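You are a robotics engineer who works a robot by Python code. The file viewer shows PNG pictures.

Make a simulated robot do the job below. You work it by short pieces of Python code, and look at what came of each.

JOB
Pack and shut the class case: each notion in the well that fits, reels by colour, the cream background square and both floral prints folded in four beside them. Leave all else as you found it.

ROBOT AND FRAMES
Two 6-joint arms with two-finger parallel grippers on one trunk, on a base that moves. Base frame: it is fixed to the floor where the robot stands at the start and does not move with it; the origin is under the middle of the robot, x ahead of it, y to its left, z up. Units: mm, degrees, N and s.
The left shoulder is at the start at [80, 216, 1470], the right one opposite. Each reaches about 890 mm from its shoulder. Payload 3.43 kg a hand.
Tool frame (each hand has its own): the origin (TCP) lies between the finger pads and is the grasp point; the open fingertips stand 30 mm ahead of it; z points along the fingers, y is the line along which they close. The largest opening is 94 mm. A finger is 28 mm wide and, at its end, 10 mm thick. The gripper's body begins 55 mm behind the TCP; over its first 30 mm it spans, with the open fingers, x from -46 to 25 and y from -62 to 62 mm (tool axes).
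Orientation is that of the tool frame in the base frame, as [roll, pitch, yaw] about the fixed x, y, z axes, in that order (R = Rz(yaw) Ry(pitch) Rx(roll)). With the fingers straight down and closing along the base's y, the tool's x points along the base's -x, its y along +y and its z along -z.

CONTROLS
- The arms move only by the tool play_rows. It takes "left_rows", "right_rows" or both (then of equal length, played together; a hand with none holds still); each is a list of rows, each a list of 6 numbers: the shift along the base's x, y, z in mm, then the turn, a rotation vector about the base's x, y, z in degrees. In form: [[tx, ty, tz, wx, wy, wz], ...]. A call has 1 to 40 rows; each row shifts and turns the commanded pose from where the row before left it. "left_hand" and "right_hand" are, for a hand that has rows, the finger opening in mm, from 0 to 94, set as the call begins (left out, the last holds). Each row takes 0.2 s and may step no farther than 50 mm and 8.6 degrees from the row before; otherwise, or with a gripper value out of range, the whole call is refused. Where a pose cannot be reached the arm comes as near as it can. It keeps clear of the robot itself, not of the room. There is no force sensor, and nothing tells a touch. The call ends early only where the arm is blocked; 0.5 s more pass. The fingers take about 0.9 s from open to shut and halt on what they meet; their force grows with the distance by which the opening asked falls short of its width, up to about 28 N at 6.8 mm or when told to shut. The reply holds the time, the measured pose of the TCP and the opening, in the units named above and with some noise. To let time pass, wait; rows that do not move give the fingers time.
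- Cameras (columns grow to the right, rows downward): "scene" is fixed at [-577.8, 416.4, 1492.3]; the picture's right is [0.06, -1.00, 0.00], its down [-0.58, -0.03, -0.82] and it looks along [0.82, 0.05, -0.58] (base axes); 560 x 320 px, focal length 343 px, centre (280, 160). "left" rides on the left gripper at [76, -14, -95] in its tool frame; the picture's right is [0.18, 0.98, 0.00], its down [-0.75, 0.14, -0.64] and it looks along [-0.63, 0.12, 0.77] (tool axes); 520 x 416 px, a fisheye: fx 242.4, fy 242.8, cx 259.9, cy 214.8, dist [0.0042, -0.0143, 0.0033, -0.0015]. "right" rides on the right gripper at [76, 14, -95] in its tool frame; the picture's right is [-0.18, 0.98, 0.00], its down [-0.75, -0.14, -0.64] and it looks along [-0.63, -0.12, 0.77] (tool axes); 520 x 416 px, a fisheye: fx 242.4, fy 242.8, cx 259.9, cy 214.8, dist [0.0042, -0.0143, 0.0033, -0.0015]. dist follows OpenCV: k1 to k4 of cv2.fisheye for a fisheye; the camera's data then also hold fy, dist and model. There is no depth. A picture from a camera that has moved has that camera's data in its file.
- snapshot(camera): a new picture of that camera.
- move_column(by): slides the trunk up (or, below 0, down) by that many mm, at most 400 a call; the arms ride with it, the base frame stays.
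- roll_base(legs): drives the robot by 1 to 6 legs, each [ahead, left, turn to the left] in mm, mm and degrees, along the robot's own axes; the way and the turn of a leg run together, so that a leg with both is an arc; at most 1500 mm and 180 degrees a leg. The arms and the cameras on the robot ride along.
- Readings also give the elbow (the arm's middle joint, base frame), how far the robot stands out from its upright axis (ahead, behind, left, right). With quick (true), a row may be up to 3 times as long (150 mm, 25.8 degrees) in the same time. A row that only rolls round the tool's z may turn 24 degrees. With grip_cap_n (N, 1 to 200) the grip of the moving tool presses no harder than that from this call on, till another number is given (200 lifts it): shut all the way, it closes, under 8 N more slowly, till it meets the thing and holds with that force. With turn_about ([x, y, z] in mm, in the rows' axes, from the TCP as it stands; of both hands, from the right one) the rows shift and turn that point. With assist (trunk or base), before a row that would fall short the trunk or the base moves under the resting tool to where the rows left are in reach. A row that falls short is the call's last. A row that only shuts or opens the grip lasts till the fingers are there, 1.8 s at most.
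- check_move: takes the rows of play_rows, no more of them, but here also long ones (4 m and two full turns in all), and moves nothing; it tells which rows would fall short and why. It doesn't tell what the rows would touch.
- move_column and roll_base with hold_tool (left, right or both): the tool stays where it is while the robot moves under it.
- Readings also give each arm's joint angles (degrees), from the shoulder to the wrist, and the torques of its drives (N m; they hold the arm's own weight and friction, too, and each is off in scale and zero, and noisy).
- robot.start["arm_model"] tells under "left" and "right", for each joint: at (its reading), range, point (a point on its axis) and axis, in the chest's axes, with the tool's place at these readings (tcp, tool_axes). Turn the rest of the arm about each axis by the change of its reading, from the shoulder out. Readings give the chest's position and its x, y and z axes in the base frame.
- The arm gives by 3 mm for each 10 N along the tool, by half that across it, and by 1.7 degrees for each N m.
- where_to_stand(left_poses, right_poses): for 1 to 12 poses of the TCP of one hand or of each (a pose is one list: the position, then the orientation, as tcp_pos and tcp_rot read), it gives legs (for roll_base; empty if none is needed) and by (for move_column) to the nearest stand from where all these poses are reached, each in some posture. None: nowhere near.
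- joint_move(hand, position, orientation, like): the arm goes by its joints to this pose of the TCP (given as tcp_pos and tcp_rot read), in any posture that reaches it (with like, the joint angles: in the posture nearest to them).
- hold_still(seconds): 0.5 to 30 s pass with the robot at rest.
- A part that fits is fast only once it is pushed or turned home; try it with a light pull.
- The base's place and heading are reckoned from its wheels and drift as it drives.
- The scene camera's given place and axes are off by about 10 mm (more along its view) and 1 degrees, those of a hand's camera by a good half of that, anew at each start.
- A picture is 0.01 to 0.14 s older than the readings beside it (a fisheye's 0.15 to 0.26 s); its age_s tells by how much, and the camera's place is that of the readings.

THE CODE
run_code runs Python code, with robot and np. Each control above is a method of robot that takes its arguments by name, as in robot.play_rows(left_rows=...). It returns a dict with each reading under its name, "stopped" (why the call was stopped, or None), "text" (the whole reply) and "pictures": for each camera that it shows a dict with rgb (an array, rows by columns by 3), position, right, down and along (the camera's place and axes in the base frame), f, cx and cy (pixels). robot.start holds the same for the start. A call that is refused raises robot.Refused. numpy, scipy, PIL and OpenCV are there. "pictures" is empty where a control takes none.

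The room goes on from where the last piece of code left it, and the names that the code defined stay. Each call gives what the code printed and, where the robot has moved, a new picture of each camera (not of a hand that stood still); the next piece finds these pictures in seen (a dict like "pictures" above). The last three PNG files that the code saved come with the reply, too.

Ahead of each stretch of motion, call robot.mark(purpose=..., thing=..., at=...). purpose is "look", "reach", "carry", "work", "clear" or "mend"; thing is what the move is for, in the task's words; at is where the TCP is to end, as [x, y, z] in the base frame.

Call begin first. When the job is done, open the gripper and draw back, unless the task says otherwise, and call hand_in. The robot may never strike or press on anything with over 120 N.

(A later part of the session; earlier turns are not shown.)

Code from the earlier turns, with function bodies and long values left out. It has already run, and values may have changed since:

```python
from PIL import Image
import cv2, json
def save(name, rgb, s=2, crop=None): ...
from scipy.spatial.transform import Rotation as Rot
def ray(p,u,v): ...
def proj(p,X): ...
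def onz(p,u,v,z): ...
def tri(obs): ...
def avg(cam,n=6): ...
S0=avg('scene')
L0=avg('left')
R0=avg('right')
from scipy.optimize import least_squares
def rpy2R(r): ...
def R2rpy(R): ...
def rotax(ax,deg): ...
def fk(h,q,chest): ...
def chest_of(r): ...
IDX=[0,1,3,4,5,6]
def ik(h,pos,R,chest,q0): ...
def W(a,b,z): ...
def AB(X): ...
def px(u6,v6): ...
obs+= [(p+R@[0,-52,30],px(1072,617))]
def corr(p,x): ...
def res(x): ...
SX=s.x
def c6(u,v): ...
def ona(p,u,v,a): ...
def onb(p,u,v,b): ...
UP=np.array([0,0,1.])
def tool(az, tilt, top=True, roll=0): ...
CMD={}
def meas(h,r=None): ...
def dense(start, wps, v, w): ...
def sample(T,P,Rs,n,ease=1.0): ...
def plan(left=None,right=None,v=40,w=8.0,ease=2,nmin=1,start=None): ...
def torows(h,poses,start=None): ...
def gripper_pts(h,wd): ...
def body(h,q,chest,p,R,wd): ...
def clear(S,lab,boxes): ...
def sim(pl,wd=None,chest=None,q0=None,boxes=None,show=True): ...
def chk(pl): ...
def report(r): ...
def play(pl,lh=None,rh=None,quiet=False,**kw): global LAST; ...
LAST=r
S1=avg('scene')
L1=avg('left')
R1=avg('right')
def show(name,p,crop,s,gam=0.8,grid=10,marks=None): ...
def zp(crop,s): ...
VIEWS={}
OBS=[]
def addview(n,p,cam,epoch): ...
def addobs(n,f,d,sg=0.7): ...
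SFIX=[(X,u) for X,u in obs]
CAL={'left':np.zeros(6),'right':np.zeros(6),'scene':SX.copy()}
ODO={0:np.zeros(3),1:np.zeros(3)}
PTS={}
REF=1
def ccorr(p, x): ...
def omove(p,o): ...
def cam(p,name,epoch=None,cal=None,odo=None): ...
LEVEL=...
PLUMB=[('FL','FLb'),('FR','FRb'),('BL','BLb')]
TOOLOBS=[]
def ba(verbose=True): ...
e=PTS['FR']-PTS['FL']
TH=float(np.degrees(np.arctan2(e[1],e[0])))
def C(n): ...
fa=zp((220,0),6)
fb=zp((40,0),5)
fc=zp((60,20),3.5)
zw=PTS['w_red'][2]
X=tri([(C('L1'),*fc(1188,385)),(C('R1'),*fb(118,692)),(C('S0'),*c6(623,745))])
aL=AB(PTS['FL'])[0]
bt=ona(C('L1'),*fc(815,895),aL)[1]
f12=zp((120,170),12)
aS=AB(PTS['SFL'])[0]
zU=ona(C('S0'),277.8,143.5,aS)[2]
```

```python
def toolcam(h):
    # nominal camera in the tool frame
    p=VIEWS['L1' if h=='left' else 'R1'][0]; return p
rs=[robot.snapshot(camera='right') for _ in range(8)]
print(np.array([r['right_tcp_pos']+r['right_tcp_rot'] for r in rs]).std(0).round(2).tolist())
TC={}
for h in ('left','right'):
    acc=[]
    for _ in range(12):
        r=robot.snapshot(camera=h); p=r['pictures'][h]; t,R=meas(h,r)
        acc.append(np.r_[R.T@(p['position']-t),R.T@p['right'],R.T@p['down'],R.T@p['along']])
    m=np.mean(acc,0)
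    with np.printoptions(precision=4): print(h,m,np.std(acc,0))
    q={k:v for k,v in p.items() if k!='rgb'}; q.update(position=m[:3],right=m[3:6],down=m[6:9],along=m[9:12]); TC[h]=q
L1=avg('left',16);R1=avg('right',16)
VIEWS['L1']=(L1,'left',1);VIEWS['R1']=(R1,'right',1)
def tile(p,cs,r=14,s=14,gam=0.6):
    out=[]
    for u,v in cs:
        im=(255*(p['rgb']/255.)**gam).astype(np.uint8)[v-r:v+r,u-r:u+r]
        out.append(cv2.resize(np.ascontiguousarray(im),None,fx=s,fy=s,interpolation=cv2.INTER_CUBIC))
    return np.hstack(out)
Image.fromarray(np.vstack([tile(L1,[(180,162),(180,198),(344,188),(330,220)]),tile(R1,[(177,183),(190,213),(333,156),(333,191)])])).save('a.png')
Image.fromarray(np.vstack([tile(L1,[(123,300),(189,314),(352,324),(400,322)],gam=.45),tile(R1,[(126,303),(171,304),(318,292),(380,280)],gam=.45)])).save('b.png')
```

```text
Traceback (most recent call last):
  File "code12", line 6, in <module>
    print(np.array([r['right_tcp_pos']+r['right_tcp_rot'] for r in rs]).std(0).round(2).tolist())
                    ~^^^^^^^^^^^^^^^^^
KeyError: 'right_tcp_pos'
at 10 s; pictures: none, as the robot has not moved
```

```python
print(rs[0].keys(), rs[0]['text'])
print(np.array([r['pictures']['right']['position'] for r in rs]).tolist())
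TC={}
for h in ('left','right'):
    acc=[]
    for p,r in ((robot.start['pictures'][h],robot.start),(VIEWS['L1' if h=='left' else 'R1'][0],LAST)):
        t,R=meas(h,r); acc.append(np.r_[R.T@(p['position']-t),R.T@p['right'],R.T@p['down'],R.T@p['along']])
    with np.printoptions(precision=4): print(h,np.array(acc))
L1=avg('left',16);R1=avg('right',16)
VIEWS['L1']=(L1,'left',1);VIEWS['R1']=(R1,'right',1)
def tile(p,cs,r=14,s=14,gam=0.6):
    out=[]
    for u,v in cs:
        im=(255*(p['rgb']/255.)**gam).astype(np.uint8)[v-r:v+r,u-r:u+r]
        out.append(cv2.resize(np.ascontiguousarray(im),None,fx=s,fy=s,interpolation=cv2.INTER_CUBIC))
    return np.hstack(out)
Image.fromarray(np.vstack([tile(L1,[(180,162),(180,198),(344,188),(330,220)]),tile(R1,[(177,183),(190,213),(333,156),(333,191)])])).save('a.png')
Image.fromarray(np.vstack([tile(L1,[(123,300),(189,314),(352,324),(400,322)],gam=.45),tile(R1,[(126,303),(171,304),(318,292),(380,280)],gam=.45)])).save('b.png')
```

```text
dict_keys(['stopped', 'text', 'taken', 'pictures']) taken
[[259.3, 508.3, 1156.4], [259.3, 508.3, 1156.4], [259.3, 508.3, 1156.4], [259.3, 508.3, 1156.4], [259.3, 508.3, 1156.4], [259.3, 508.3, 1156.4], [259.3, 508.3, 1156.4], [259.3, 508.3, 1156.4]]
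left [[ 75.5598 -14.5679 -95.032    0.1827   0.9832   0.0007  -0.7542   0.1405  -0.6415  -0.6308   0.1167   0.7671]
 [ 76.1874 -14.4441 -95.784    0.1849   0.9827   0.0016  -0.753    0.1428  -0.6424  -0.6315   0.1176   0.7665]]
right [[ 77.737   14.8631 -93.41    -0.1843   0.9829   0.0006  -0.7548  -0.1411  -0.6405  -0.6296  -0.1186   0.7679]
 [ 75.8872  13.768  -94.2596  -0.1842   0.9828   0.002   -0.7538  -0.14    -0.6421  -0.6308  -0.1197   0.7667]]
at 10 s; pictures: a.png, b.png
```

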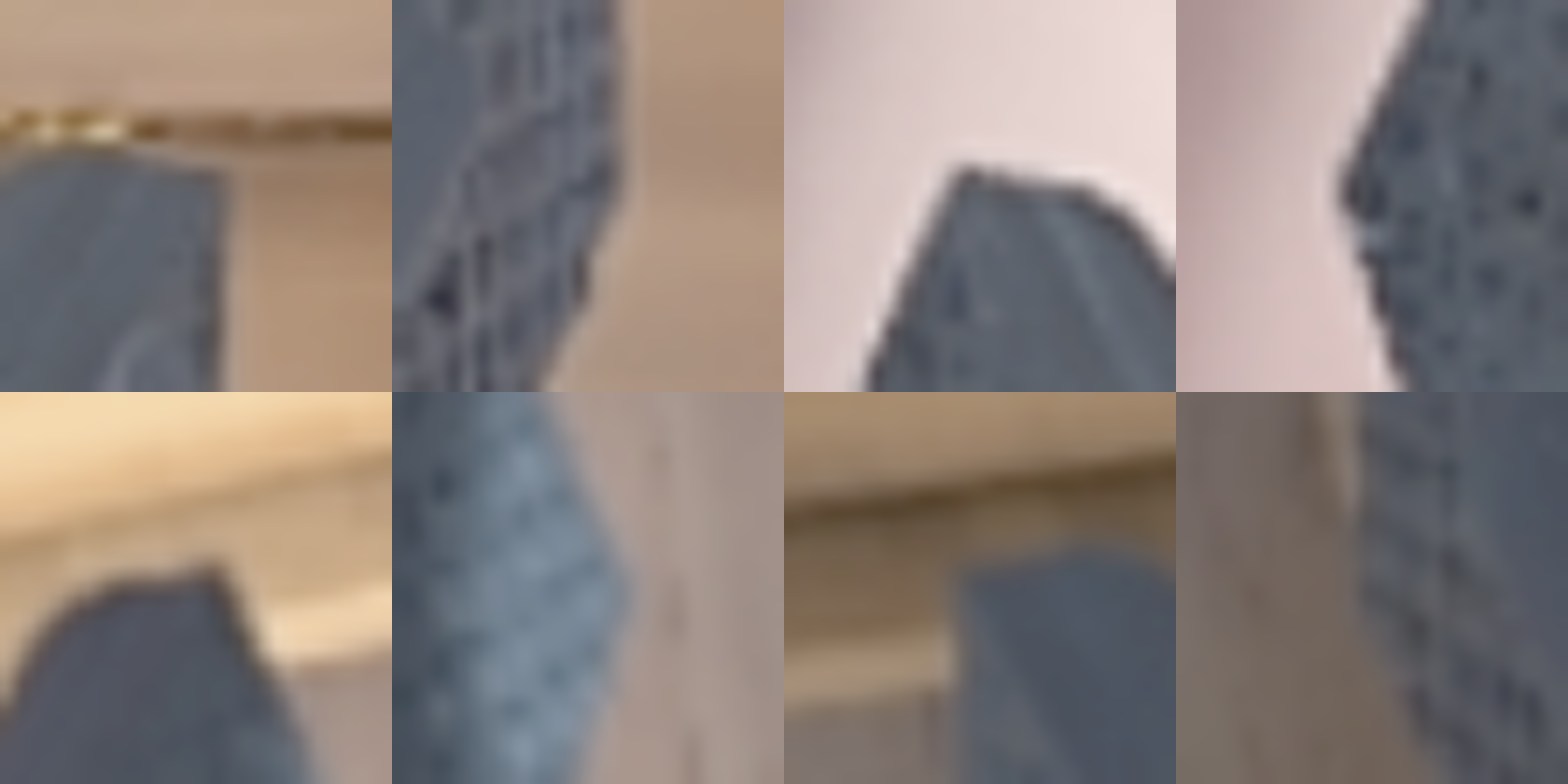

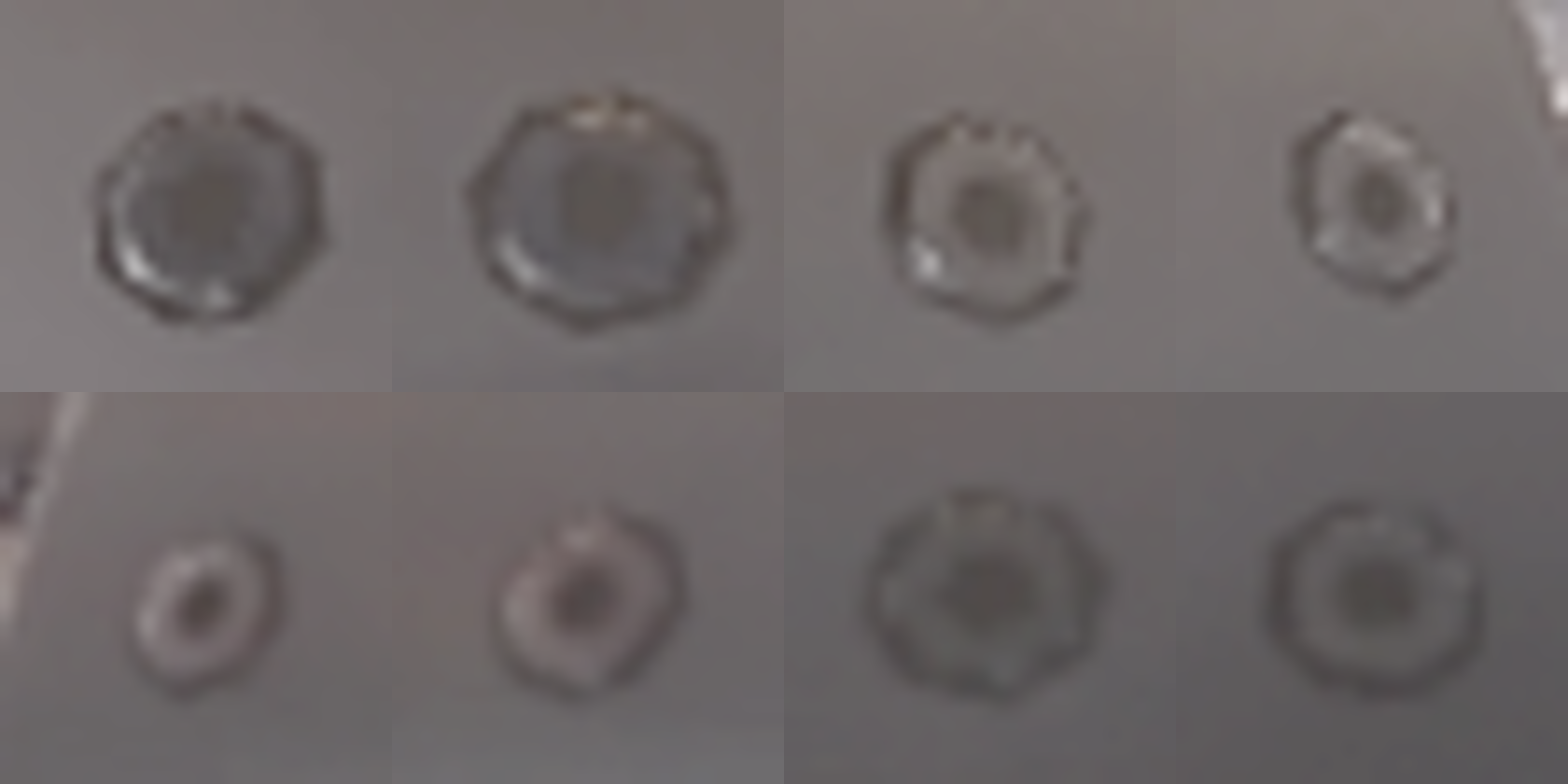

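```python
TC={}
for h,s in (('left',-1),('right',1)):
    al=np.array([-0.6309,-0.1183*s,0.7669]);al/=np.linalg.norm(al); ri=np.array([-0.1843*s,0.9829,0]); ri-=al*(ri@al); ri/=np.linalg.norm(ri)
    q={k:v for k,v in L1.items() if k!='rgb'}; q.update(position=np.array([76,14.2*s,-94.7]),right=ri,down=np.cross(al,ri),along=al); TC[h]=q
TF={'left':dict(t=[(181.7,160.1),(182.0,197.1),(342.0,185.4),(327.1,219.0)],s=[(123.5,300.7),(189.25,314.7),(351.9,325.0),(399.75,322.0)]),
    'right':dict(t=[(178.2,180.7),(193.0,212.7),(330.75,154.4),(331.5,190.8)],s=[(126.3,304.2),(170.5,304.6),(318.0,292.0),(379.9,280.2)])}
def tfpts(g):
    hw,zt,hy,sx,sz,y1,y2=g
    return np.array([[hw,-hy,zt],[-hw,-hy,zt],[hw,hy,zt],[-hw,hy,zt],[sx,-y1,sz],[sx,-y2,sz],[sx,y2,sz],[sx,y1,sz]])
def res(x):
    g=x[12:]; r=[]
    for h,c in (('left',x[:6]),('right',x[6:12])):
        e=proj(ccorr(TC[h],c),tfpts(g))-np.array(TF[h]['t']+TF[h]['s']); r+=[e[:4].ravel()/0.5,e[4:].ravel()/0.2,c[:3]/0.45,c[3:]/3.5]
    r.append([(g[0]-13.5)/1,(g[1]-30)/0.7,(g[2]-47)/0.3]); return np.concatenate(r)
s=least_squares(res,np.r_[np.zeros(12),14,30,47,25,-65,45,25])
with np.printoptions(precision=2):
    print(s.x[:6],s.x[6:12],s.x[12:]); print(s.fun); print(np.sqrt(np.diag(np.linalg.inv(s.jac.T@s.jac))))
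GEO=s.x[12:]
```

```text
[ 0.46 -0.47  0.14  0.7  -5.43  3.65] [-0.12  0.41  0.41  1.13 -2.5  -3.49] [ 13.2   29.79  47.03  23.15 -62.48  38.98  21.41]
[ 0.22 -0.67  0.03  1.08  0.04  0.1   0.72 -0.62 -0.84  0.6   0.72 -0.83  0.54  0.49 -0.95 -0.26  1.03 -1.05  0.3   0.2  -1.55  1.04  1.07  0.05 -0.37 -0.26
  0.05  0.06  0.28  0.08 -0.28  0.2   0.02  0.08  0.14 -0.47 -0.19  0.27 -0.26  0.91  0.92  0.32 -0.72 -1.   -0.3  -0.3   0.09]
[0.3  0.14 0.08 0.34 0.84 1.01 0.3  0.15 0.08 0.4  0.87 1.05 0.16 0.68 0.28 0.88 0.95 0.55 0.31]
at 10 s; pictures: none, as the robot has not moved
```

```python
from scipy.ndimage import map_coordinates, gaussian_filter
f7=zp((230,20),7); tL,RL=meas('left')
SFIX1=[(tL+RL@[-13.2,-47,30],np.array(f7(342,935))),(tL+RL@[13.2,-47,30],np.array(f7(383,992))),(tL+RL@[-13.2,51,30],np.array(f7(283,1133))),(tL+RL@[13.2,51,30],np.array(f7(338,1192)))]
def ba(verbose=True,pr=True):
    global GEO
    names=sorted({o[1] for o in OBS}); eps=[e for e in ODO if e!=REF]
    for k in names:
        if k not in PTS:
            ob=[(cam(VIEWS[n][0],*VIEWS[n][1:]),*u) for n,kk,u,_ in OBS if kk==k]
            PTS[k]=tri(ob)[0] if len(ob)>1 else onz(*ob[0],875)
    def un(x):
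        cal={'left':x[:6],'right':x[6:12],'scene':x[12:18]}; odo={REF:np.zeros(3)}
        for i,e in enumerate(eps): odo[e]=x[25+3*i:28+3*i]
        return cal,odo,dict(zip(names,x[25+3*len(eps):].reshape(-1,3))),x[18:25]
    byv={n:[o for o in OBS if o[0]==n] for n in VIEWS}; byv={n:v for n,v in byv.items() if v}
    def res(x):
        cal,odo,P,g=un(x); r=[]
        for n,os_ in byv.items():
            c=cam(VIEWS[n][0],*VIEWS[n][1:],cal=cal,odo=odo)
            r.append(((proj(c,np.array([P[o[1]] for o in os_]))-np.array([o[2] for o in os_]))/np.array([o[3] for o in os_])[:,None]).ravel())
        c=corr(S0,cal['scene']); r+=[(proj(c,X)-u)/0.8 for X,u in SFIX]
        c=omove(c,odo[0]); r+=[(proj(c,X)-u)/0.8 for X,u in SFIX1]
        for h in ('left','right'):
            e=proj(ccorr(TC[h],cal[h]),tfpts(g))-np.array(TF[h]['t']+TF[h]['s']); r+=[e[:4].ravel()/0.5,e[4:].ravel()/0.3,cal[h][:3]/0.45,cal[h][3:]/3.5]
        r.append([(g[0]-13.5)/1,(g[1]-30)/0.7,(g[2]-47)/0.3])
        r+=[cal['scene'][:3]/0.7,cal['scene'][3:]/8]+[odo[e]/np.array([25,25,3]) for e in eps]
        for gg in LEVEL:
            z=np.array([P[k][2] for k in gg if k in P]); r.append((z-z.mean())/0.3)
        for a,b in PLUMB: r.append((P[a]-P[b])[:2]/0.7)
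        r.append((P['FL']+P['BR']-P['FR']-P['BL'])[:2]/0.7); e1=P['FR']-P['FL']; r.append([(P['BL']-P['FL'])@e1/np.linalg.norm(e1)/0.7])
        return np.concatenate(r)
    x0=np.r_[CAL['left'],CAL['right'],CAL['scene'],GEO,np.concatenate([ODO[e] for e in eps]),np.concatenate([PTS[k] for k in names])]
    s=least_squares(res,x0,loss='soft_l1',f_scale=2,max_nfev=15); cal,odo,P,GEO=un(s.x); CAL.update(cal);ODO.update(odo);PTS.update(P)
    if verbose:
        with np.printoptions(precision=2): print(CAL,ODO,GEO)
        i=0
        for n,os_ in byv.items():
            e=s.fun[i:i+2*len(os_)].reshape(-1,2); i+=2*len(os_); print(n,'rms %.2f'%np.sqrt((e**2).mean()),[(o[1],x.round(1)) for o,x in zip(os_,e) if np.abs(x).max()>2])
        if pr: print('; '.join('%s %s'%(k,AB(PTS[k])) for k in names))
ba()
def samp(p,X):
    U=proj(p,X.reshape(-1,3)); im=p['rgb'].astype(float)
    return np.stack([map_coordinates(im[...,c],[U[:,1],U[:,0]],order=3,mode='nearest') for c in range(3)],-1).reshape(X.shape[:-1]+(3,))
def circ(p,X,r0,band=2.5,it=3,arc=None):
    X=np.array(X,float); r=r0
    for k in range(it):
        an=np.radians(np.arange(0,360,5.) if arc is None else np.arange(arc[0],arc[1],4.)+TH); rr=r+np.linspace(-band,band,41); D=np.stack([np.cos(an),np.sin(an),0*an],-1)
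        I=samp(p,X+rr[None,:,None]*D[:,None,:]); G=np.linalg.norm(np.gradient(gaussian_filter(I,(0,1.5,0),mode='nearest'),axis=1),axis=2)
        j=G[:,1:-1].argmax(1)+1; i=np.arange(len(an)); den=G[i,j-1]-2*G[i,j]+G[i,j+1]
        off=np.clip(0.5*(G[i,j-1]-G[i,j+1])/np.where(np.abs(den)>1e-9,den,-1e-9),-1,1); re=rr[j]+off*(rr[1]-rr[0]); E=X[:2]+re[:,None]*D[:,:2]
        s=least_squares(lambda x:np.linalg.norm(E-x[:2],axis=1)-x[2],[X[0],X[1],r],loss='cauchy',f_scale=0.25)
        X[:2]=s.x[:2]; r=s.x[2]; band=max(1.3,band*0.7)
    return X,r,float(np.median(np.abs(s.fun)))
def ortho(p,a0,a1,b0,b1,z,s=4,gam=0.7,circles=(),grid=20):
    A,B=np.meshgrid(np.arange(a0,a1,1/s),np.arange(b1,b0,-1/s)); X=np.stack([A,B,0*A+z],-1)@rotax([0,0,1],TH).T
    U=proj(p,X.reshape(-1,3)).reshape(X.shape[:2]+(2,)).astype(np.float32)
    im=cv2.remap((255*(p['rgb']/255.)**gam).astype(np.uint8),U[...,0],U[...,1],cv2.INTER_CUBIC)
    for a in range(int(np.ceil(a0/grid))*grid,int(a1),grid):
        x=int((a-a0)*s); cv2.line(im,(x,0),(x,8),(255,255,0),1); cv2.putText(im,str(a),(x-12,20),0,0.4,(255,255,0),1)
    for b in range(int(np.ceil(b0/grid))*grid,int(b1),grid):
        y=int((b1-b)*s); cv2.line(im,(0,y),(8,y),(255,255,0),1); cv2.putText(im,str(b),(10,y+4),0,0.4,(255,255,0),1)
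    for X,r in circles:
        q=AB(X); cv2.circle(im,(int((q[0]-a0)*s*16),int((b1-q[1])*s*16)),int(r*s*16),(0,255,0),1,cv2.LINE_AA,4)
    return im
cs=[]
for k,r0 in dict(w_red=21,w_ochre=21,w_teal=21,w_black=21,w_yellow=18,w_s1=11,w_s2=8,w_cush=26,w_tin=22).items():
    X,r,q=circ(C('R1'),PTS[k],r0); cs.append((X,r)); print(k,AB(X),round(r,2),round(q,2))
Image.fromarray(ortho(C('R1'),400,620,440,700,PTS['w_red'][2],circles=cs)).save('a.png')
Image.fromarray(ortho(C('R1'),200,620,440,700,PTS['FL'][2],s=3)).save('b.png')
```

```text
{'left': array([ 0.4 , -0.4 ,  0.06,  0.48, -5.53,  3.2 ]), 'right': array([-0.17,  0.32,  0.43,  1.35, -2.58, -4.  ]), 'scene': array([-0.69,  0.59, -0.24,  5.19, -3.67,  4.78])} {0: array([-28.5 ,  -8.29,   3.45]), 1: array([0., 0., 0.])} [ 13.24  29.78  47.16  22.92 -62.55  39.38  21.63]
S0 rms 0.44 []
L0 rms 0.74 []
L1 rms 0.59 []
R1 rms 0.31 []
BL [220.5 675.1 927.3]; BLb [220.4 675.3 862.2]; BR [601.6 673.5 927.3]; DIVb [418.2 668.1 901. ]; FL [219.7 461.9 927.4]; FLb [219.3 462.1 862.2]; FR [600.8 460.4 927.2]; FRb [601.2 460.6 862.3]; SBL [  2.1 741.5 862.2]; SFL [  1.3 446.6 862.1]; SFR [610.5 446.1 862.1]; black [167.  648.7 906.3]; brown [182.5 501.9 911. ]; ochre [182.8 565.1 906.5]; red [132.  589.  906.3]; teal [172.7 700.9 906.4]; tin [ 97.3 671.  894.8]; w_black [563.1 581.8 882.9]; w_cush [461.  509.5 882.9]; w_ochre [511.3 636.7 882.9]; w_red [459.1 636.6 882.9]; w_s1 [513.5 582.  882.9]; w_s2 [517.  537.6 882.9]; w_teal [563.4 635.8 882.9]; w_tin [556.4 505.3 882.9]; w_yellow [459.2 578.9 882.9]; yellow [129.7 503.2 892.7]
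w_red [459.2 637.3 882.9] 20.31 0.15
w_ochre [511.5 636.9 882.9] 20.64 0.15
w_teal [563.8 636.9 882.9] 20.44 0.13
w_black [563.5 582.6 882.9] 20.27 0.1
w_yellow [459.1 579.6 882.9] 18.07 0.13
w_s1 [513.2 582.4 882.9] 11.05 0.12
w_s2 [517.1 538.3 882.9] 8.16 0.11
w_cush [461.1 510.6 882.9] 26.38 0.22
w_tin [557.2 506.5 882.9] 21.93 0.22
at 10 s; pictures: a.png, b.png
```

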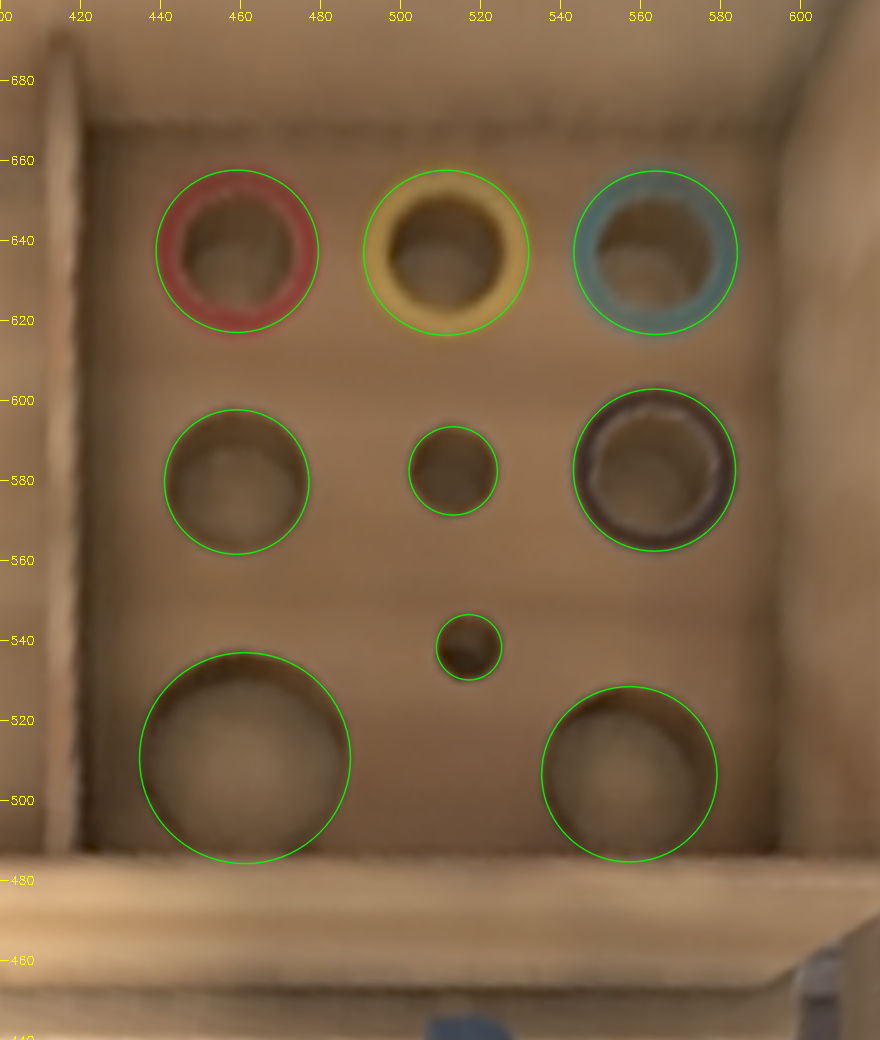

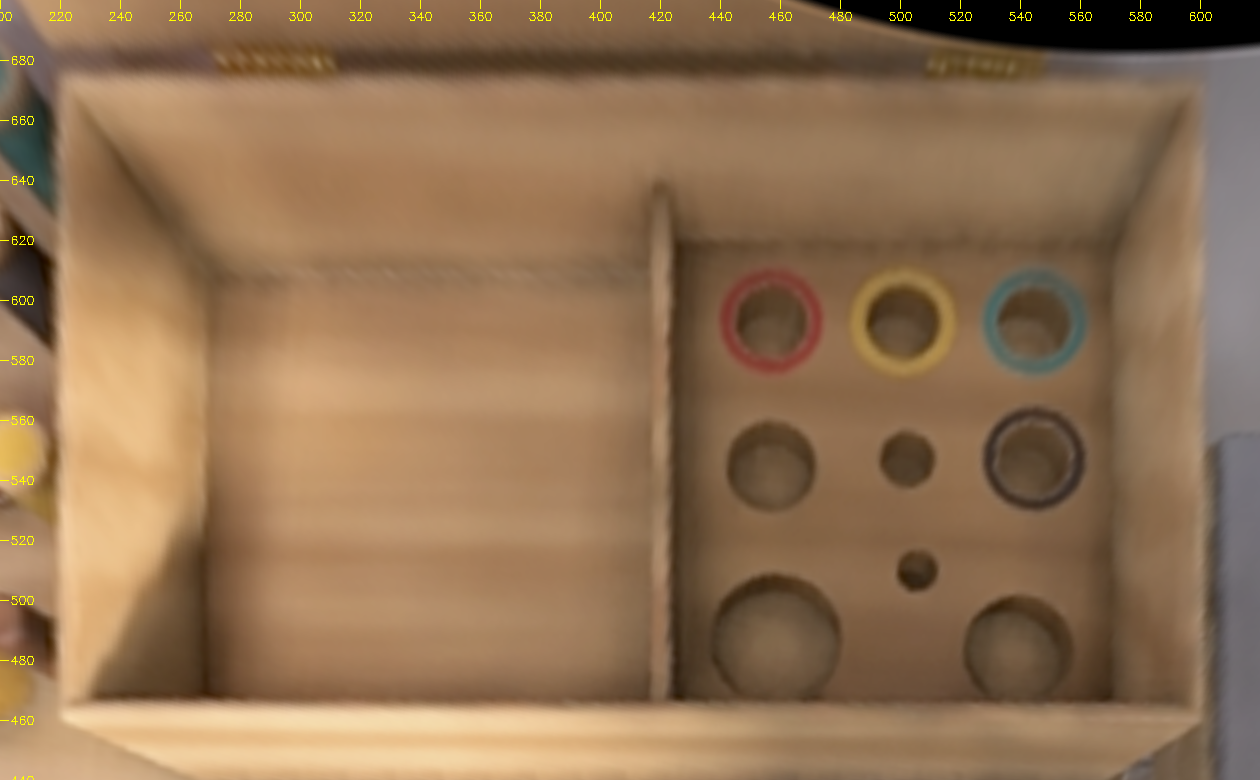

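```python
for k,(X,r) in zip(['w_red','w_ochre','w_teal','w_black','w_yellow','w_s1','w_s2','w_cush','w_tin'],cs):
    OBS[:]=[o for o in OBS if not(o[0]=='R1' and o[1]==k)]; OBS.append(('R1',k,proj(C('R1'),X),0.35))
ba(pr=False)
PTS['cush']=W(65.5,587.5,889)
BOX={'lower':((0,611),(445,742),(842,862.5)),'upper':((-3,635),(440,742),(1203,1222)),'wall':((-900,1400),(740,900),(0,2400)),
     'table':((640,1250),(-260,740),(760,875)),'cf':((220,601),(461,467),(862,928)),'cl':((220,226),(461,674),(862,928)),'cr':((595,601),(461,674),(862,928)),
     'cb':((220,601),(668,674),(862,928)),'div':((412,420),(461,674),(862,901)),'block':((420,595),(467,668),(862,883))}
for i in range(6): BOX['lid%d'%i]=((220,601),(680+i*7.2,695+i*7.2),(928+i*37,965+i*37))
def gripper_pts(h,wd):
    pts=[]
    for sy in (-1,1):
        for z,th in ((30,7),(22,10),(12,10),(2,10),(0,15),(-10,15),(-22,15),(-35,15),(-55,15)):
            for x in (-13.5,13.5):
                for y in (wd/2,wd/2+th): pts.append([x,sy*y,z,0])
    for x in (-46,-30,-10,25):
        for y in (-55,-28,0,28,55):
            for z in (-55,-70,-85): pts.append([x,y,z,0])
    for x in (-35,30):
        for y in (-52,0,52): pts+= [[x,y,-120,0],[x,y,-100,0]]
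    s=-1 if h=='left' else 1
    pts+=[[82,14*s,-102,20],[60,14*s,-125,16],[0,0,-135,36],[0,0,-170,38]]
    return np.array(pts,float)
def T(az,tilt,top=True,roll=0): return tool(TH+90+az,tilt,top,roll)   # az: from the wall normal, + to the left
def gpose(top,az,tilt,deep,fwd=5):
    # TCP for fingertip centre 'deep' under the top centre and 'fwd' beyond the axis
    R=T(az,tilt); f=np.array([np.cos(np.radians(TH+90+az)),np.sin(np.radians(TH+90+az)),0])
    return top-UP*deep+f*fwd-30*R[:,2],R
cp,cR=chest_of(LAST)
for dz in (-220,):
  ch=(cp+UP*dz,cR)
  for n,top,az,tl,dp,wd in [('red',PTS['red'],5,32,15,42),('ochre',PTS['ochre'],-8,32,15,38),('teal',PTS['teal'],5,32,15,42),('black',PTS['black'],5,32,15,42),('tin',PTS['tin'],15,27,10,54),('cush',PTS['cush'],15,27,10,66),('yellow',PTS['yellow'],5,30,8,48),
     ('wred',PTS['w_red']+UP*30,-12,32,15,36),('wochre',PTS['w_ochre']+UP*30,-15,32,15,36),('wteal',PTS['w_teal']+UP*30,-22,32,15,34),('wblack',PTS['w_black']+UP*30,-22,32,15,34),('wtin',PTS['w_tin']+UP*20,-25,27,10,46),('wcush',PTS['w_cush']+UP*18,-10,27,10,58)]:
    p,R=gpose(top,az,tl,dp); q,e=ik('right',p,R,ch,[-20,20,0,80,-20,-80,-150]); S,lab=body('right',q,ch,p,R,wd)
    print(n,q[IDX].round(),round(e,1),{k:v for k,v in clear(S,lab,BOX).items() if v[0]<25})
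```

```text
{'left': array([ 0.4 , -0.38,  0.06,  0.44, -5.53,  3.2 ]), 'right': array([-0.18,  0.31,  0.43,  1.39, -2.58, -4.01]), 'scene': array([-0.7 ,  0.6 , -0.21,  5.41, -4.02,  4.87])} {0: array([-28.55,  -8.13,   3.42]), 1: array([0., 0., 0.])} [ 13.24  29.73  47.15  22.86 -62.54  39.42  21.66]
S0 rms 0.44 []
L0 rms 0.78 []
L1 rms 0.59 []
R1 rms 0.31 []
red [ -43.   41.   72.  -19.  -87. -145.] 0.0 {'lower': (22, 'grip')}
ochre [ -43.   36.   82.  -24.  -96. -136.] 0.0 {'lower': (22, 'grip'), 'cf': (17, 'grip'), 'cl': (3, 'grip')}
teal [ -34.   55.   46.  -15.  -72. -151.] 0.0 {'lower': (22, 'grip'), 'wall': (13, 'grip'), 'cl': (9, 'grip'), 'cb': (9, 'grip'), 'lid0': (10, 'grip'), 'lid1': (0, 'grip'), 'lid2': (15, 'grip'), 'lid3': (14, 'grip')}
black [ -37.   45.   64.  -16.  -81. -150.] 0.0 {'lower': (22, 'grip'), 'cl': (11, 'grip'), 'cb': (23, 'grip')}
tin [ -38.   66.   23.  -11.  -65. -154.] 0.0 {'lower': (16, 'grip')}
cush [ -45.   51.   53.  -13.  -80. -150.] 0.0 {'lower': (10, 'grip')}
yellow [ -49.   32.   87.  -21.  -97. -142.] 0.0 {'lower': (16, 'grip')}
wred [ -12.   27.   98.  -12.  -95. -161.] 0.0 {'cb': (10, 'grip'), 'div': (10, 'grip'), 'block': (8, 'grip')}
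wochre [  -7.   26.  100.  -11.  -96. -163.] 0.0 {'cb': (9, 'grip'), 'block': (8, 'grip')}
wteal [  -2.   27.   99.  -12.  -96. -161.] 0.0 {'cr': (2, 'grip'), 'cb': (7, 'grip'), 'block': (8, 'grip')}
wblack [  -2.   19.  111.  -13. -100. -162.] 0.0 {'cr': (2, 'grip'), 'block': (8, 'grip')}
wtin [  -3.   12.  123.  -13. -110. -159.] 0.0 {'lower': (24, 'grip'), 'cf': (1, 'grip'), 'cr': (2, 'grip'), 'block': (4, 'grip')}
wcush [ -14.   13.  121.  -11. -109. -162.] 0.0 {'lower': (22, 'grip'), 'cf': (6, 'grip'), 'div': (0, 'grip'), 'block': (2, 'grip')}
at 10 s; pictures: none, as the robot has not moved
```

```python
LOG=[]
def tpose(h,p):
    # tool pose from the camera's pose (free of the reading noise)
    A=np.column_stack([p['right'],p['down'],p['along']]); B=np.column_stack([TC[h]['right'],TC[h]['down'],TC[h]['along']])
    R=Rot.from_matrix(A@B.T).as_matrix(); return p['position']-R@TC[h]['position'],R
def look(h,name=None,n=5):
    p=avg(h,n); t,R=tpose(h,p); LOG.append((h,t,R,meas(h),CMD[h]))
    if name: addview(name,p,h,REF)
    with np.printoptions(precision=2): print(' cam-tool err',AB(t-CMD[h][0]),np.degrees(AB(Rot.from_matrix(R@CMD[h][1].T).as_rotvec())),'reading-cam',AB(meas(h)[0]-t))
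    return p
pl=plan(right=[(W(345,500,1005),T(3,38))]); sim(pl)
robot.mark(purpose='reach',thing='red reel',at=list(gpose(PTS['red'],5,32,15)[0]))
play(pl,rh=44)
r=robot.move_column(by=-220,hold_tool='right'); LAST=r; CMD['left']=meas('left'); report(r)
R2=look('right','R2')
cs=[]
for k,r0 in dict(w_red=20.4,w_ochre=20.4,w_teal=20.4,w_black=20.4,w_yellow=18,w_s1=11,w_s2=8,w_cush=26.4,w_tin=22).items():
    X,r,q=circ(C('R2'),PTS[k],r0); cs.append((X,r)); print(k,AB(X),AB(X-PTS[k]),round(r,2),round(q,2))
Image.fromarray(ortho(C('R2'),400,620,440,700,PTS['w_red'][2],circles=cs)).save('a.png')
Image.fromarray(ortho(C('R2'),20,240,460,740,PTS['red'][2],circles=[(PTS[k],14) for k in ('red','teal','black','ochre')])).save('b.png')
```

```text
right 6 rows ikerr 0.0 end [ -29.7    3.   104.   -16.7  -72.6 -153.5] 
   min [ -31.  -22.  104.  -22.  -73. -154.] max [ -30.    3.  129.  -17.  -69. -148.] maxstep 7.0 
   {'upper': (32, 'ball', 5), 'cf': (54, 'grip', 3), 'cl': (79, 'grip', 5), 'div': (73, 'grip', 5)}
   arm-arm 63
left ab [ 180.9  366.8 1043.9] err [ 0.5 -1.4 -0.5] 0.3 deg w 93.9 q [ -3.7 -29.1 133.3  18.9 -57.9 -24.5]
right ab [ 344.2  498.3 1003.4] err [-0.8 -1.7 -1.6] 0.2 deg w 43.8 q [ -29.9    2.9  103.8  -17.1  -72.4 -153.2]
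t 12.1 stopped None chest z 1470.6
left ab [180.6 366.8 823. ] err [0. 0. 0.] 0.0 deg w 93.9 q [ -3.8 -29.1 133.4  18.9 -58.  -24.4]
right ab [ 344.2  498.6 1003.3] err [-0.8 -1.4 -1.7] 0.2 deg w 43.8 q [ -29.9   20.5  125.5  -17.3 -110.  -164.5]
t 15.8 stopped None chest z 1249.8
 cam-tool err [-1.54 -0.07 -1.54] [ 0.27 -0.08 -0.12] reading-cam [ 0.73 -1.38 -0.16]
w_red [459.9 636.6 882.9] [ 0.7 -0.6  0. ] 20.26 0.14
w_ochre [511.6 636.1 882.9] [ 0.2 -0.9  0. ] 20.48 0.09
w_teal [563.3 635.6 882.9] [-0.4 -1.1  0. ] 20.14 0.11
w_black [562.8 581.9 882.9] [-0.7 -0.5  0. ] 20.08 0.09
w_yellow [459.2 579.8 882.9] [0.2 0.3 0. ] 17.87 0.09
w_s1 [512.8 582.2 882.9] [-0.4  0.1  0. ] 11.04 0.13
w_s2 [516.5 538.4 882.8] [-0.6  0.3  0. ] 8.1 0.09
w_cush [460.6 511.6 882.9] [-0.5  1.1  0. ] 26.11 0.16
w_tin [555.8 506.9 882.9] [-1.4  0.4  0. ] 21.67 0.19
at 16 s; pictures: scene, right, left, a.png, b.png
```

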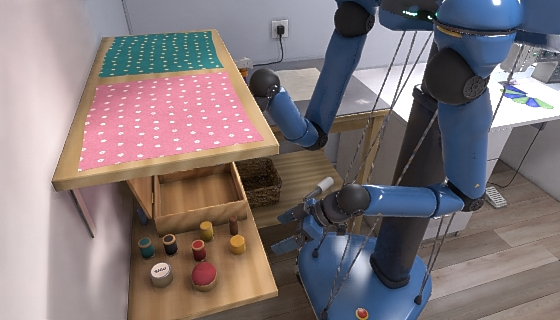

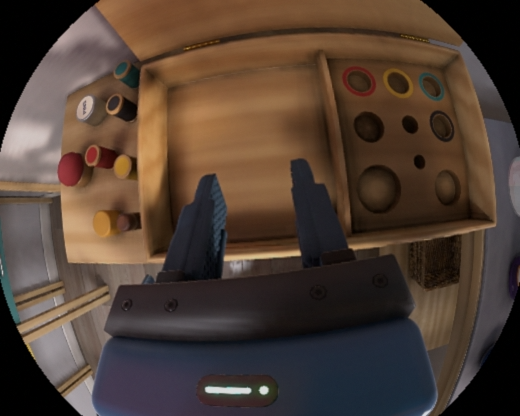

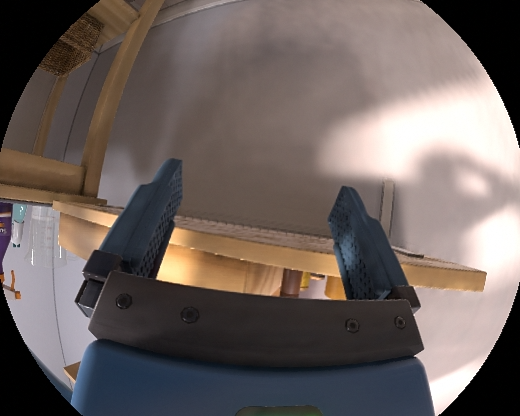

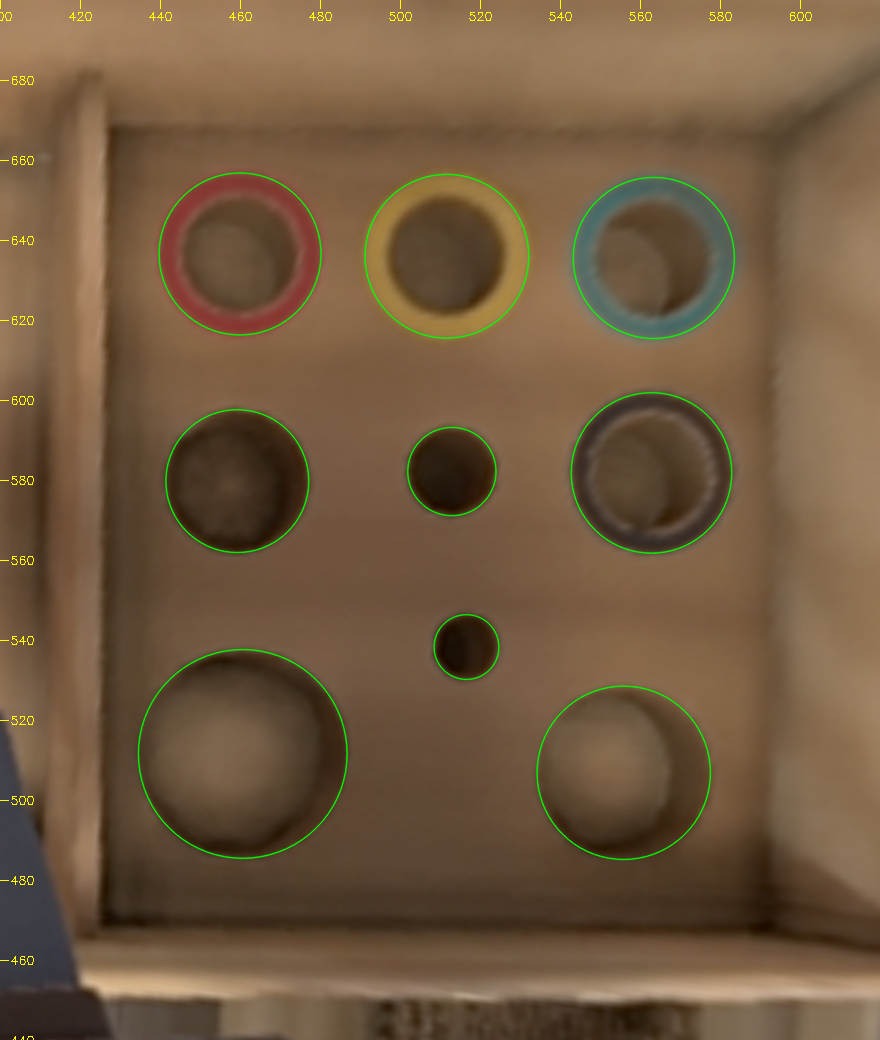

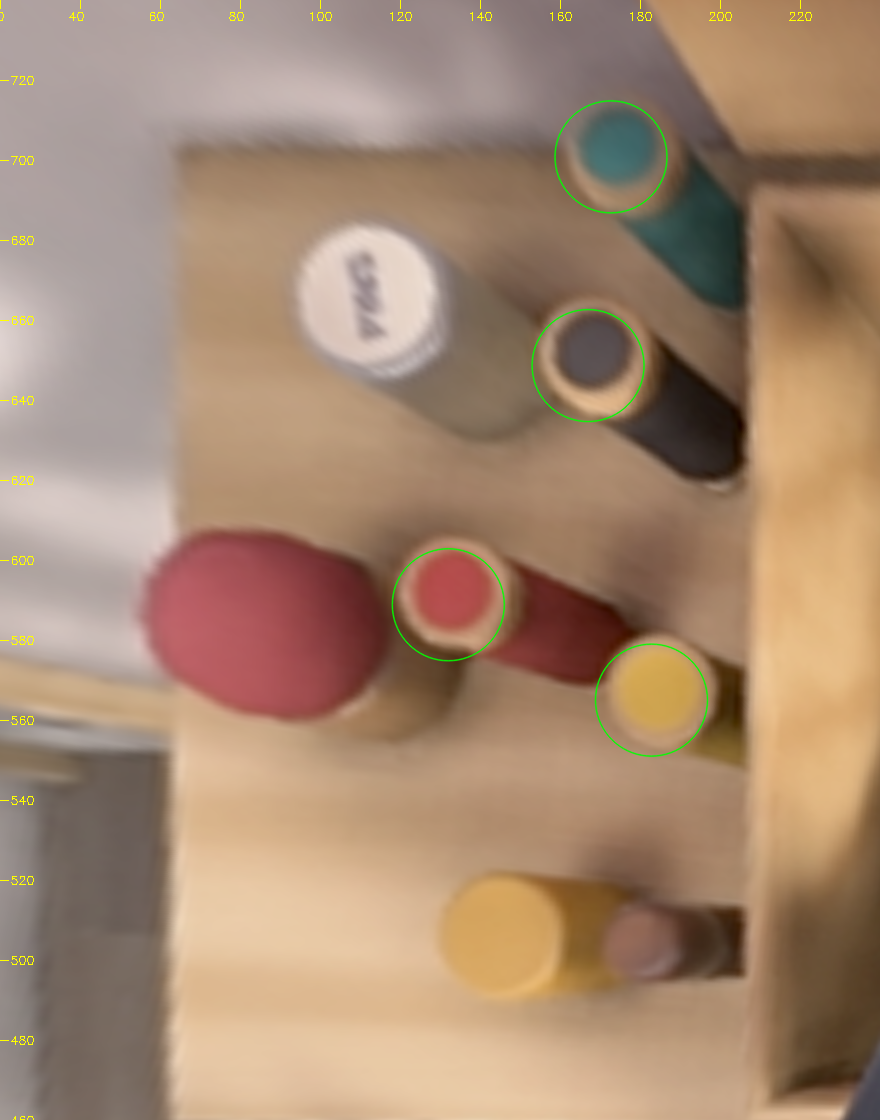

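```python
WR=dict(w_red=20.3,w_ochre=20.4,w_teal=20.3,w_black=20.2,w_yellow=18,w_s1=11,w_s2=8.1,w_cush=26.2,w_tin=21.8)
NR=dict(red=9.5,black=9.5,teal=9.5,ochre=10.5)
def autoobs(n,d,sg=0.35,pr=True,band=2.5,shift=np.zeros(3)):
    out={}
    for k,r0 in d.items():
        X,r,q=circ(C(n),PTS[k]+shift,r0,band=band); out[k]=(X,r)
        OBS[:]=[o for o in OBS if not(o[0]==n and o[1]==k)]
        if q<0.35 and abs(r-r0)<1.5: OBS.append((n,k,proj(C(n),X),sg))
        if pr: print('  ',k,AB(X),'d',AB(X-PTS[k])[:2],'r %.2f q %.2f'%(r,q))
    return out
autoobs('R2',WR,pr=False); autoobs('R2',NR,shift=W(1.5,2.5,0),band=2)
p,R=gpose(PTS['red']+W(1,1,0),5,32,15)
pl=plan(right=[(W(200,555,985),T(5,36)),(p+UP*38,R)]); sim(pl)
play(pl)
R3=look('right','R3')
o=autoobs('R3',NR,shift=W(1,1,0),band=2.2)
Image.fromarray(ortho(C('R3'),20,240,500,740,PTS['red'][2],circles=o.values())).save('b.png')
```

```text
red [133.1 592.3 906.3] d [1.1 3.4] r 10.13 q 0.17
   black [168.2 652.3 906.4] d [1.3 3.6] r 10.04 q 0.13
   teal [174.6 703.3 906.5] d [1.9 2.4] r 9.95 q 0.11
   ochre [183.9 569.2 906.5] d [1.1 4.1] r 11.81 q 0.26
right 8 rows ikerr 0.0 end [ -43.2   43.5   74.5  -19.   -91.6 -147.1] 
   min [ -43.   21.   74.  -20. -110. -164.] max [ -31.   43.  124.  -17.  -92. -147.] maxstep 10.0 
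   {'lower': (60, 'grip', 7), 'upper': (9, 'ball', 3), 'cf': (61, 'grip', 0), 'cl': (25, 'grip', 4), 'cb': (79, 'grip', 5)}
   arm-arm 80
left ab [180.6 366.6 822.8] err [ 0.1 -0.1 -0.2] 0.0 deg w 93.9 q [ -3.7 -29.1 133.3  18.9 -57.9 -24.4]
right ab [133.6 576.6 954. ] err [-0.3 -2.5 -0.8] 0.2 deg w 43.8 q [ -43.2   43.3   74.7  -19.   -91.9 -147. ]
t 17.9 stopped None chest z 1250.0
 cam-tool err [-1.09  0.32 -0.55] [-0.04 -0.01 -0.01] reading-cam [ 0.79 -2.84 -0.22]
   red [131.8 591.8 906.3] d [-0.2  2.8] r 11.87 q 0.36
   black [166.3 650.9 906.4] d [-0.6  2.2] r 12.05 q 0.32
   teal [171.4 703.3 906.5] d [-1.3  2.4] r 10.03 q 0.05
   ochre [182.7 563.9 906.5] d [-0.  -1.2] r 9.51 q 0.62
at 18 s; pictures: scene, right, b.png
```

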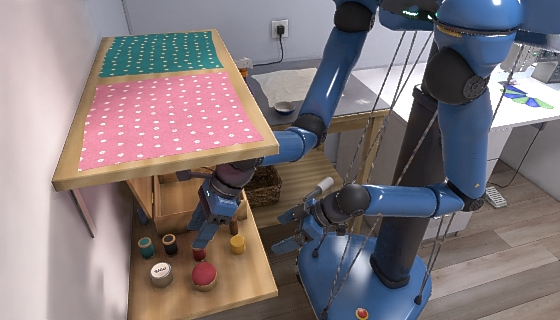

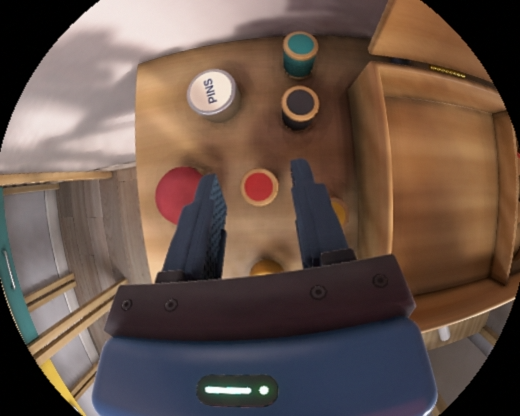

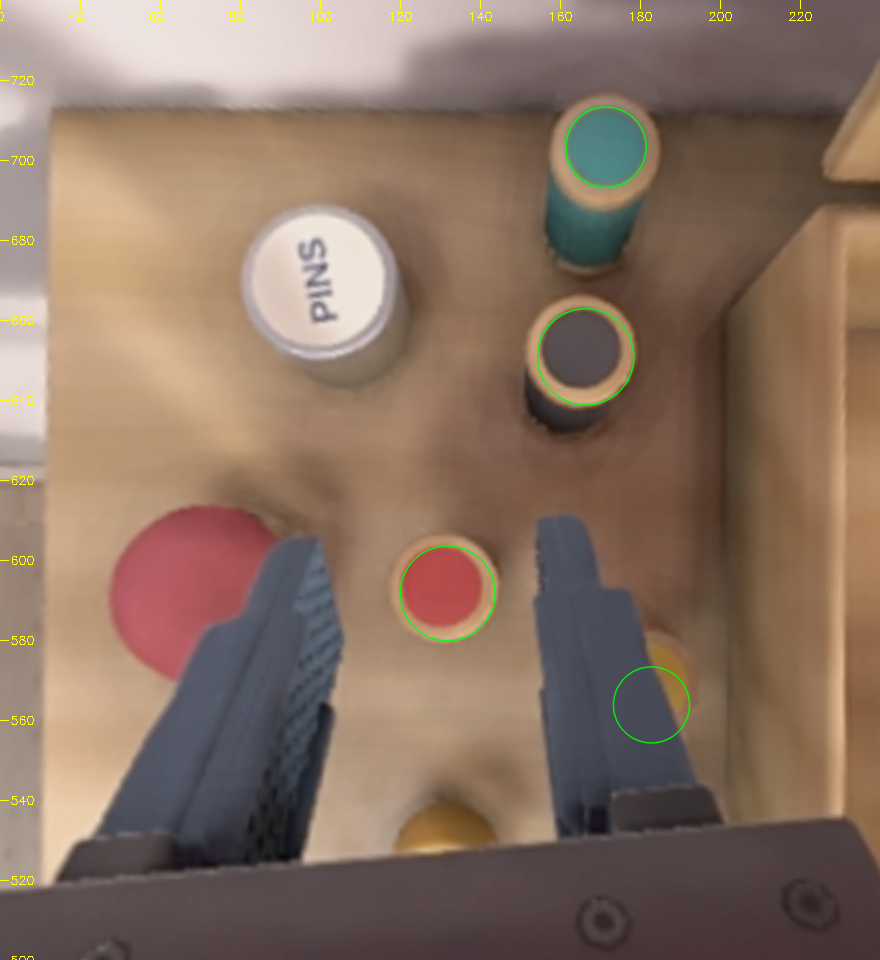

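```python
def circ2(p,X,r0,search=4,arc=None):
    X=np.array(X,float); an=np.radians(np.arange(0,360,10.) if arc is None else np.arange(arc[0],arc[1],8.)+TH); D=np.stack([np.cos(an),np.sin(an),0*an],-1)
    g=np.arange(-search,search+.01,0.5); O=np.array([[x,y,0] for x in g for y in g])
    I=samp(p,X+O[:,None,None,:]+np.array([r0-.8,r0+.8])[None,None,:,None]*D[None,:,None,:])
    d=I[:,:,1]-I[:,:,0]; sc=np.linalg.norm(d.mean(1),axis=1)+0.5*np.median(np.linalg.norm(d,axis=2),axis=1)
    return circ(p,X+O[sc.argmax()],r0,band=1.3,it=2,arc=arc)
def autoobs(n,d,sg=0.35,pr=True,search=4,store=True):
    out={}
    for k,r0 in d.items():
        X,r,q=circ2(C(n),PTS[k],r0,search); out[k]=(X,r)
        if store:
            OBS[:]=[o for o in OBS if not(o[0]==n and o[1]==k)]
            if q<0.3 and abs(r-r0)<1.0: OBS.append((n,k,proj(C(n),X),sg))
        if pr:
            with np.printoptions(precision=2): print('  ',n,k,AB(X),'d',AB(X-PTS[k])[:2],'r %.2f q %.2f'%(r,q))
    return out
NR=dict(red=10,black=10,teal=10,ochre=10)
autoobs('R2',NR,search=5); o=autoobs('R3',dict(red=10,black=10,teal=10),search=5); autoobs('R1',NR,search=5,sg=0.5)
autoobs('R2',dict(tin=18),search=5);autoobs('R3',dict(tin=18),search=5)
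show('a.png',R3,(120,0,520,350),3.5)
show('b.png',R2,(50,20,510,280),3.2)
ba()
X=PTS['red']; print(circ2(C('R3'),o['red'][0],13.6)[1:])
```

```text
R2 red [133.09 592.33 906.33] d [1.13 3.39] r 10.13 q 0.17
   R2 black [168.24 652.31 906.37] d [1.34 3.58] r 10.04 q 0.13
   R2 teal [174.56 703.35 906.45] d [1.93 2.44] r 9.95 q 0.11
   R2 ochre [183.28 569.64 906.48] d [0.52 4.55] r 11.11 q 0.12
   R3 red [130.32 593.4  906.33] d [-1.64  4.47] r 10.19 q 0.07
   R3 black [165.15 652.91 906.37] d [-1.75  4.19] r 10.11 q 0.08
   R3 teal [171.38 703.3  906.45] d [-1.25  2.4 ] r 10.03 q 0.05
   R1 red [129.1  591.74 906.33] d [-2.86  2.81] r 10.04 q 0.16
   R1 black [164.15 652.69 906.37] d [-2.75  3.96] r 9.74 q 0.18
   R1 teal [170.19 704.69 906.45] d [-2.44  3.78] r 9.62 q 0.32
   R1 ochre [180.17 562.82 906.48] d [-2.59 -2.27] r 11.87 q 0.19
   R2 tin [ 98.67 674.86 894.8 ] d [1.38 3.93] r 17.84 q 0.13
   R3 tin [ 96.2  674.86 894.8 ] d [-1.09  3.93] r 17.61 q 0.07
{'left': array([ 0.38, -0.38,  0.05,  0.57, -5.3 ,  1.72]), 'right': array([-0.25,  0.46,  0.49,  1.08, -2.42, -5.51]), 'scene': array([-0.7 ,  0.88,  0.03, -0.53, -6.98, 13.7 ])} {0: array([-27.78,  -8.59,   3.15]), 1: array([0., 0., 0.])} [ 13.37  29.47  47.52  23.62 -63.83  39.44  21.66]
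S0 rms 0.54 []
L0 rms 0.84 []
L1 rms 0.64 []
R1 rms 0.77 [('red', array([ 2.4, -1. ])), ('black', array([ 2.6, -0.6]))]
R2 rms 0.53 []
R3 rms 0.27 []
BL [220.2 678.2 926.8]; BLb [220.1 678.4 860.7]; BR [603.8 676.5 926.8]; DIVb [418.8 668.8 900.7]; FL [219.4 462.3 926.9]; FLb [219.  462.5 860.7]; FR [602.9 460.6 926.7]; FRb [603.3 460.8 860.8]; SBL [  0.6 743.1 860.7]; SFL [ -1.  447.2 860.6]; SFR [613.  446.4 860.7]; black [165.9 653.8 904.4]; brown [181.9 502.6 910.1]; ochre [182.8 568.3 904.5]; red [130.3 593.1 904.4]; teal [172.4 705.4 904.3]; tin [ 95.7 676.2 892.6]; w_black [564.4 581.9 883.4]; w_cush [461.7 510.8 883.3]; w_ochre [512.6 636.2 883.4]; w_red [460.5 636.6 883.5]; w_s1 [514.1 582.  883.4]; w_s2 [517.9 537.9 883.3]; w_teal [564.8 635.9 883.4]; w_tin [558.  506.2 883.3]; w_yellow [460.  579.5 883.4]; yellow [128.7 504.2 891.5]
(np.float64(13.415855727067171), 0.09715349666390516)
at 18 s; pictures: a.png, b.png
```

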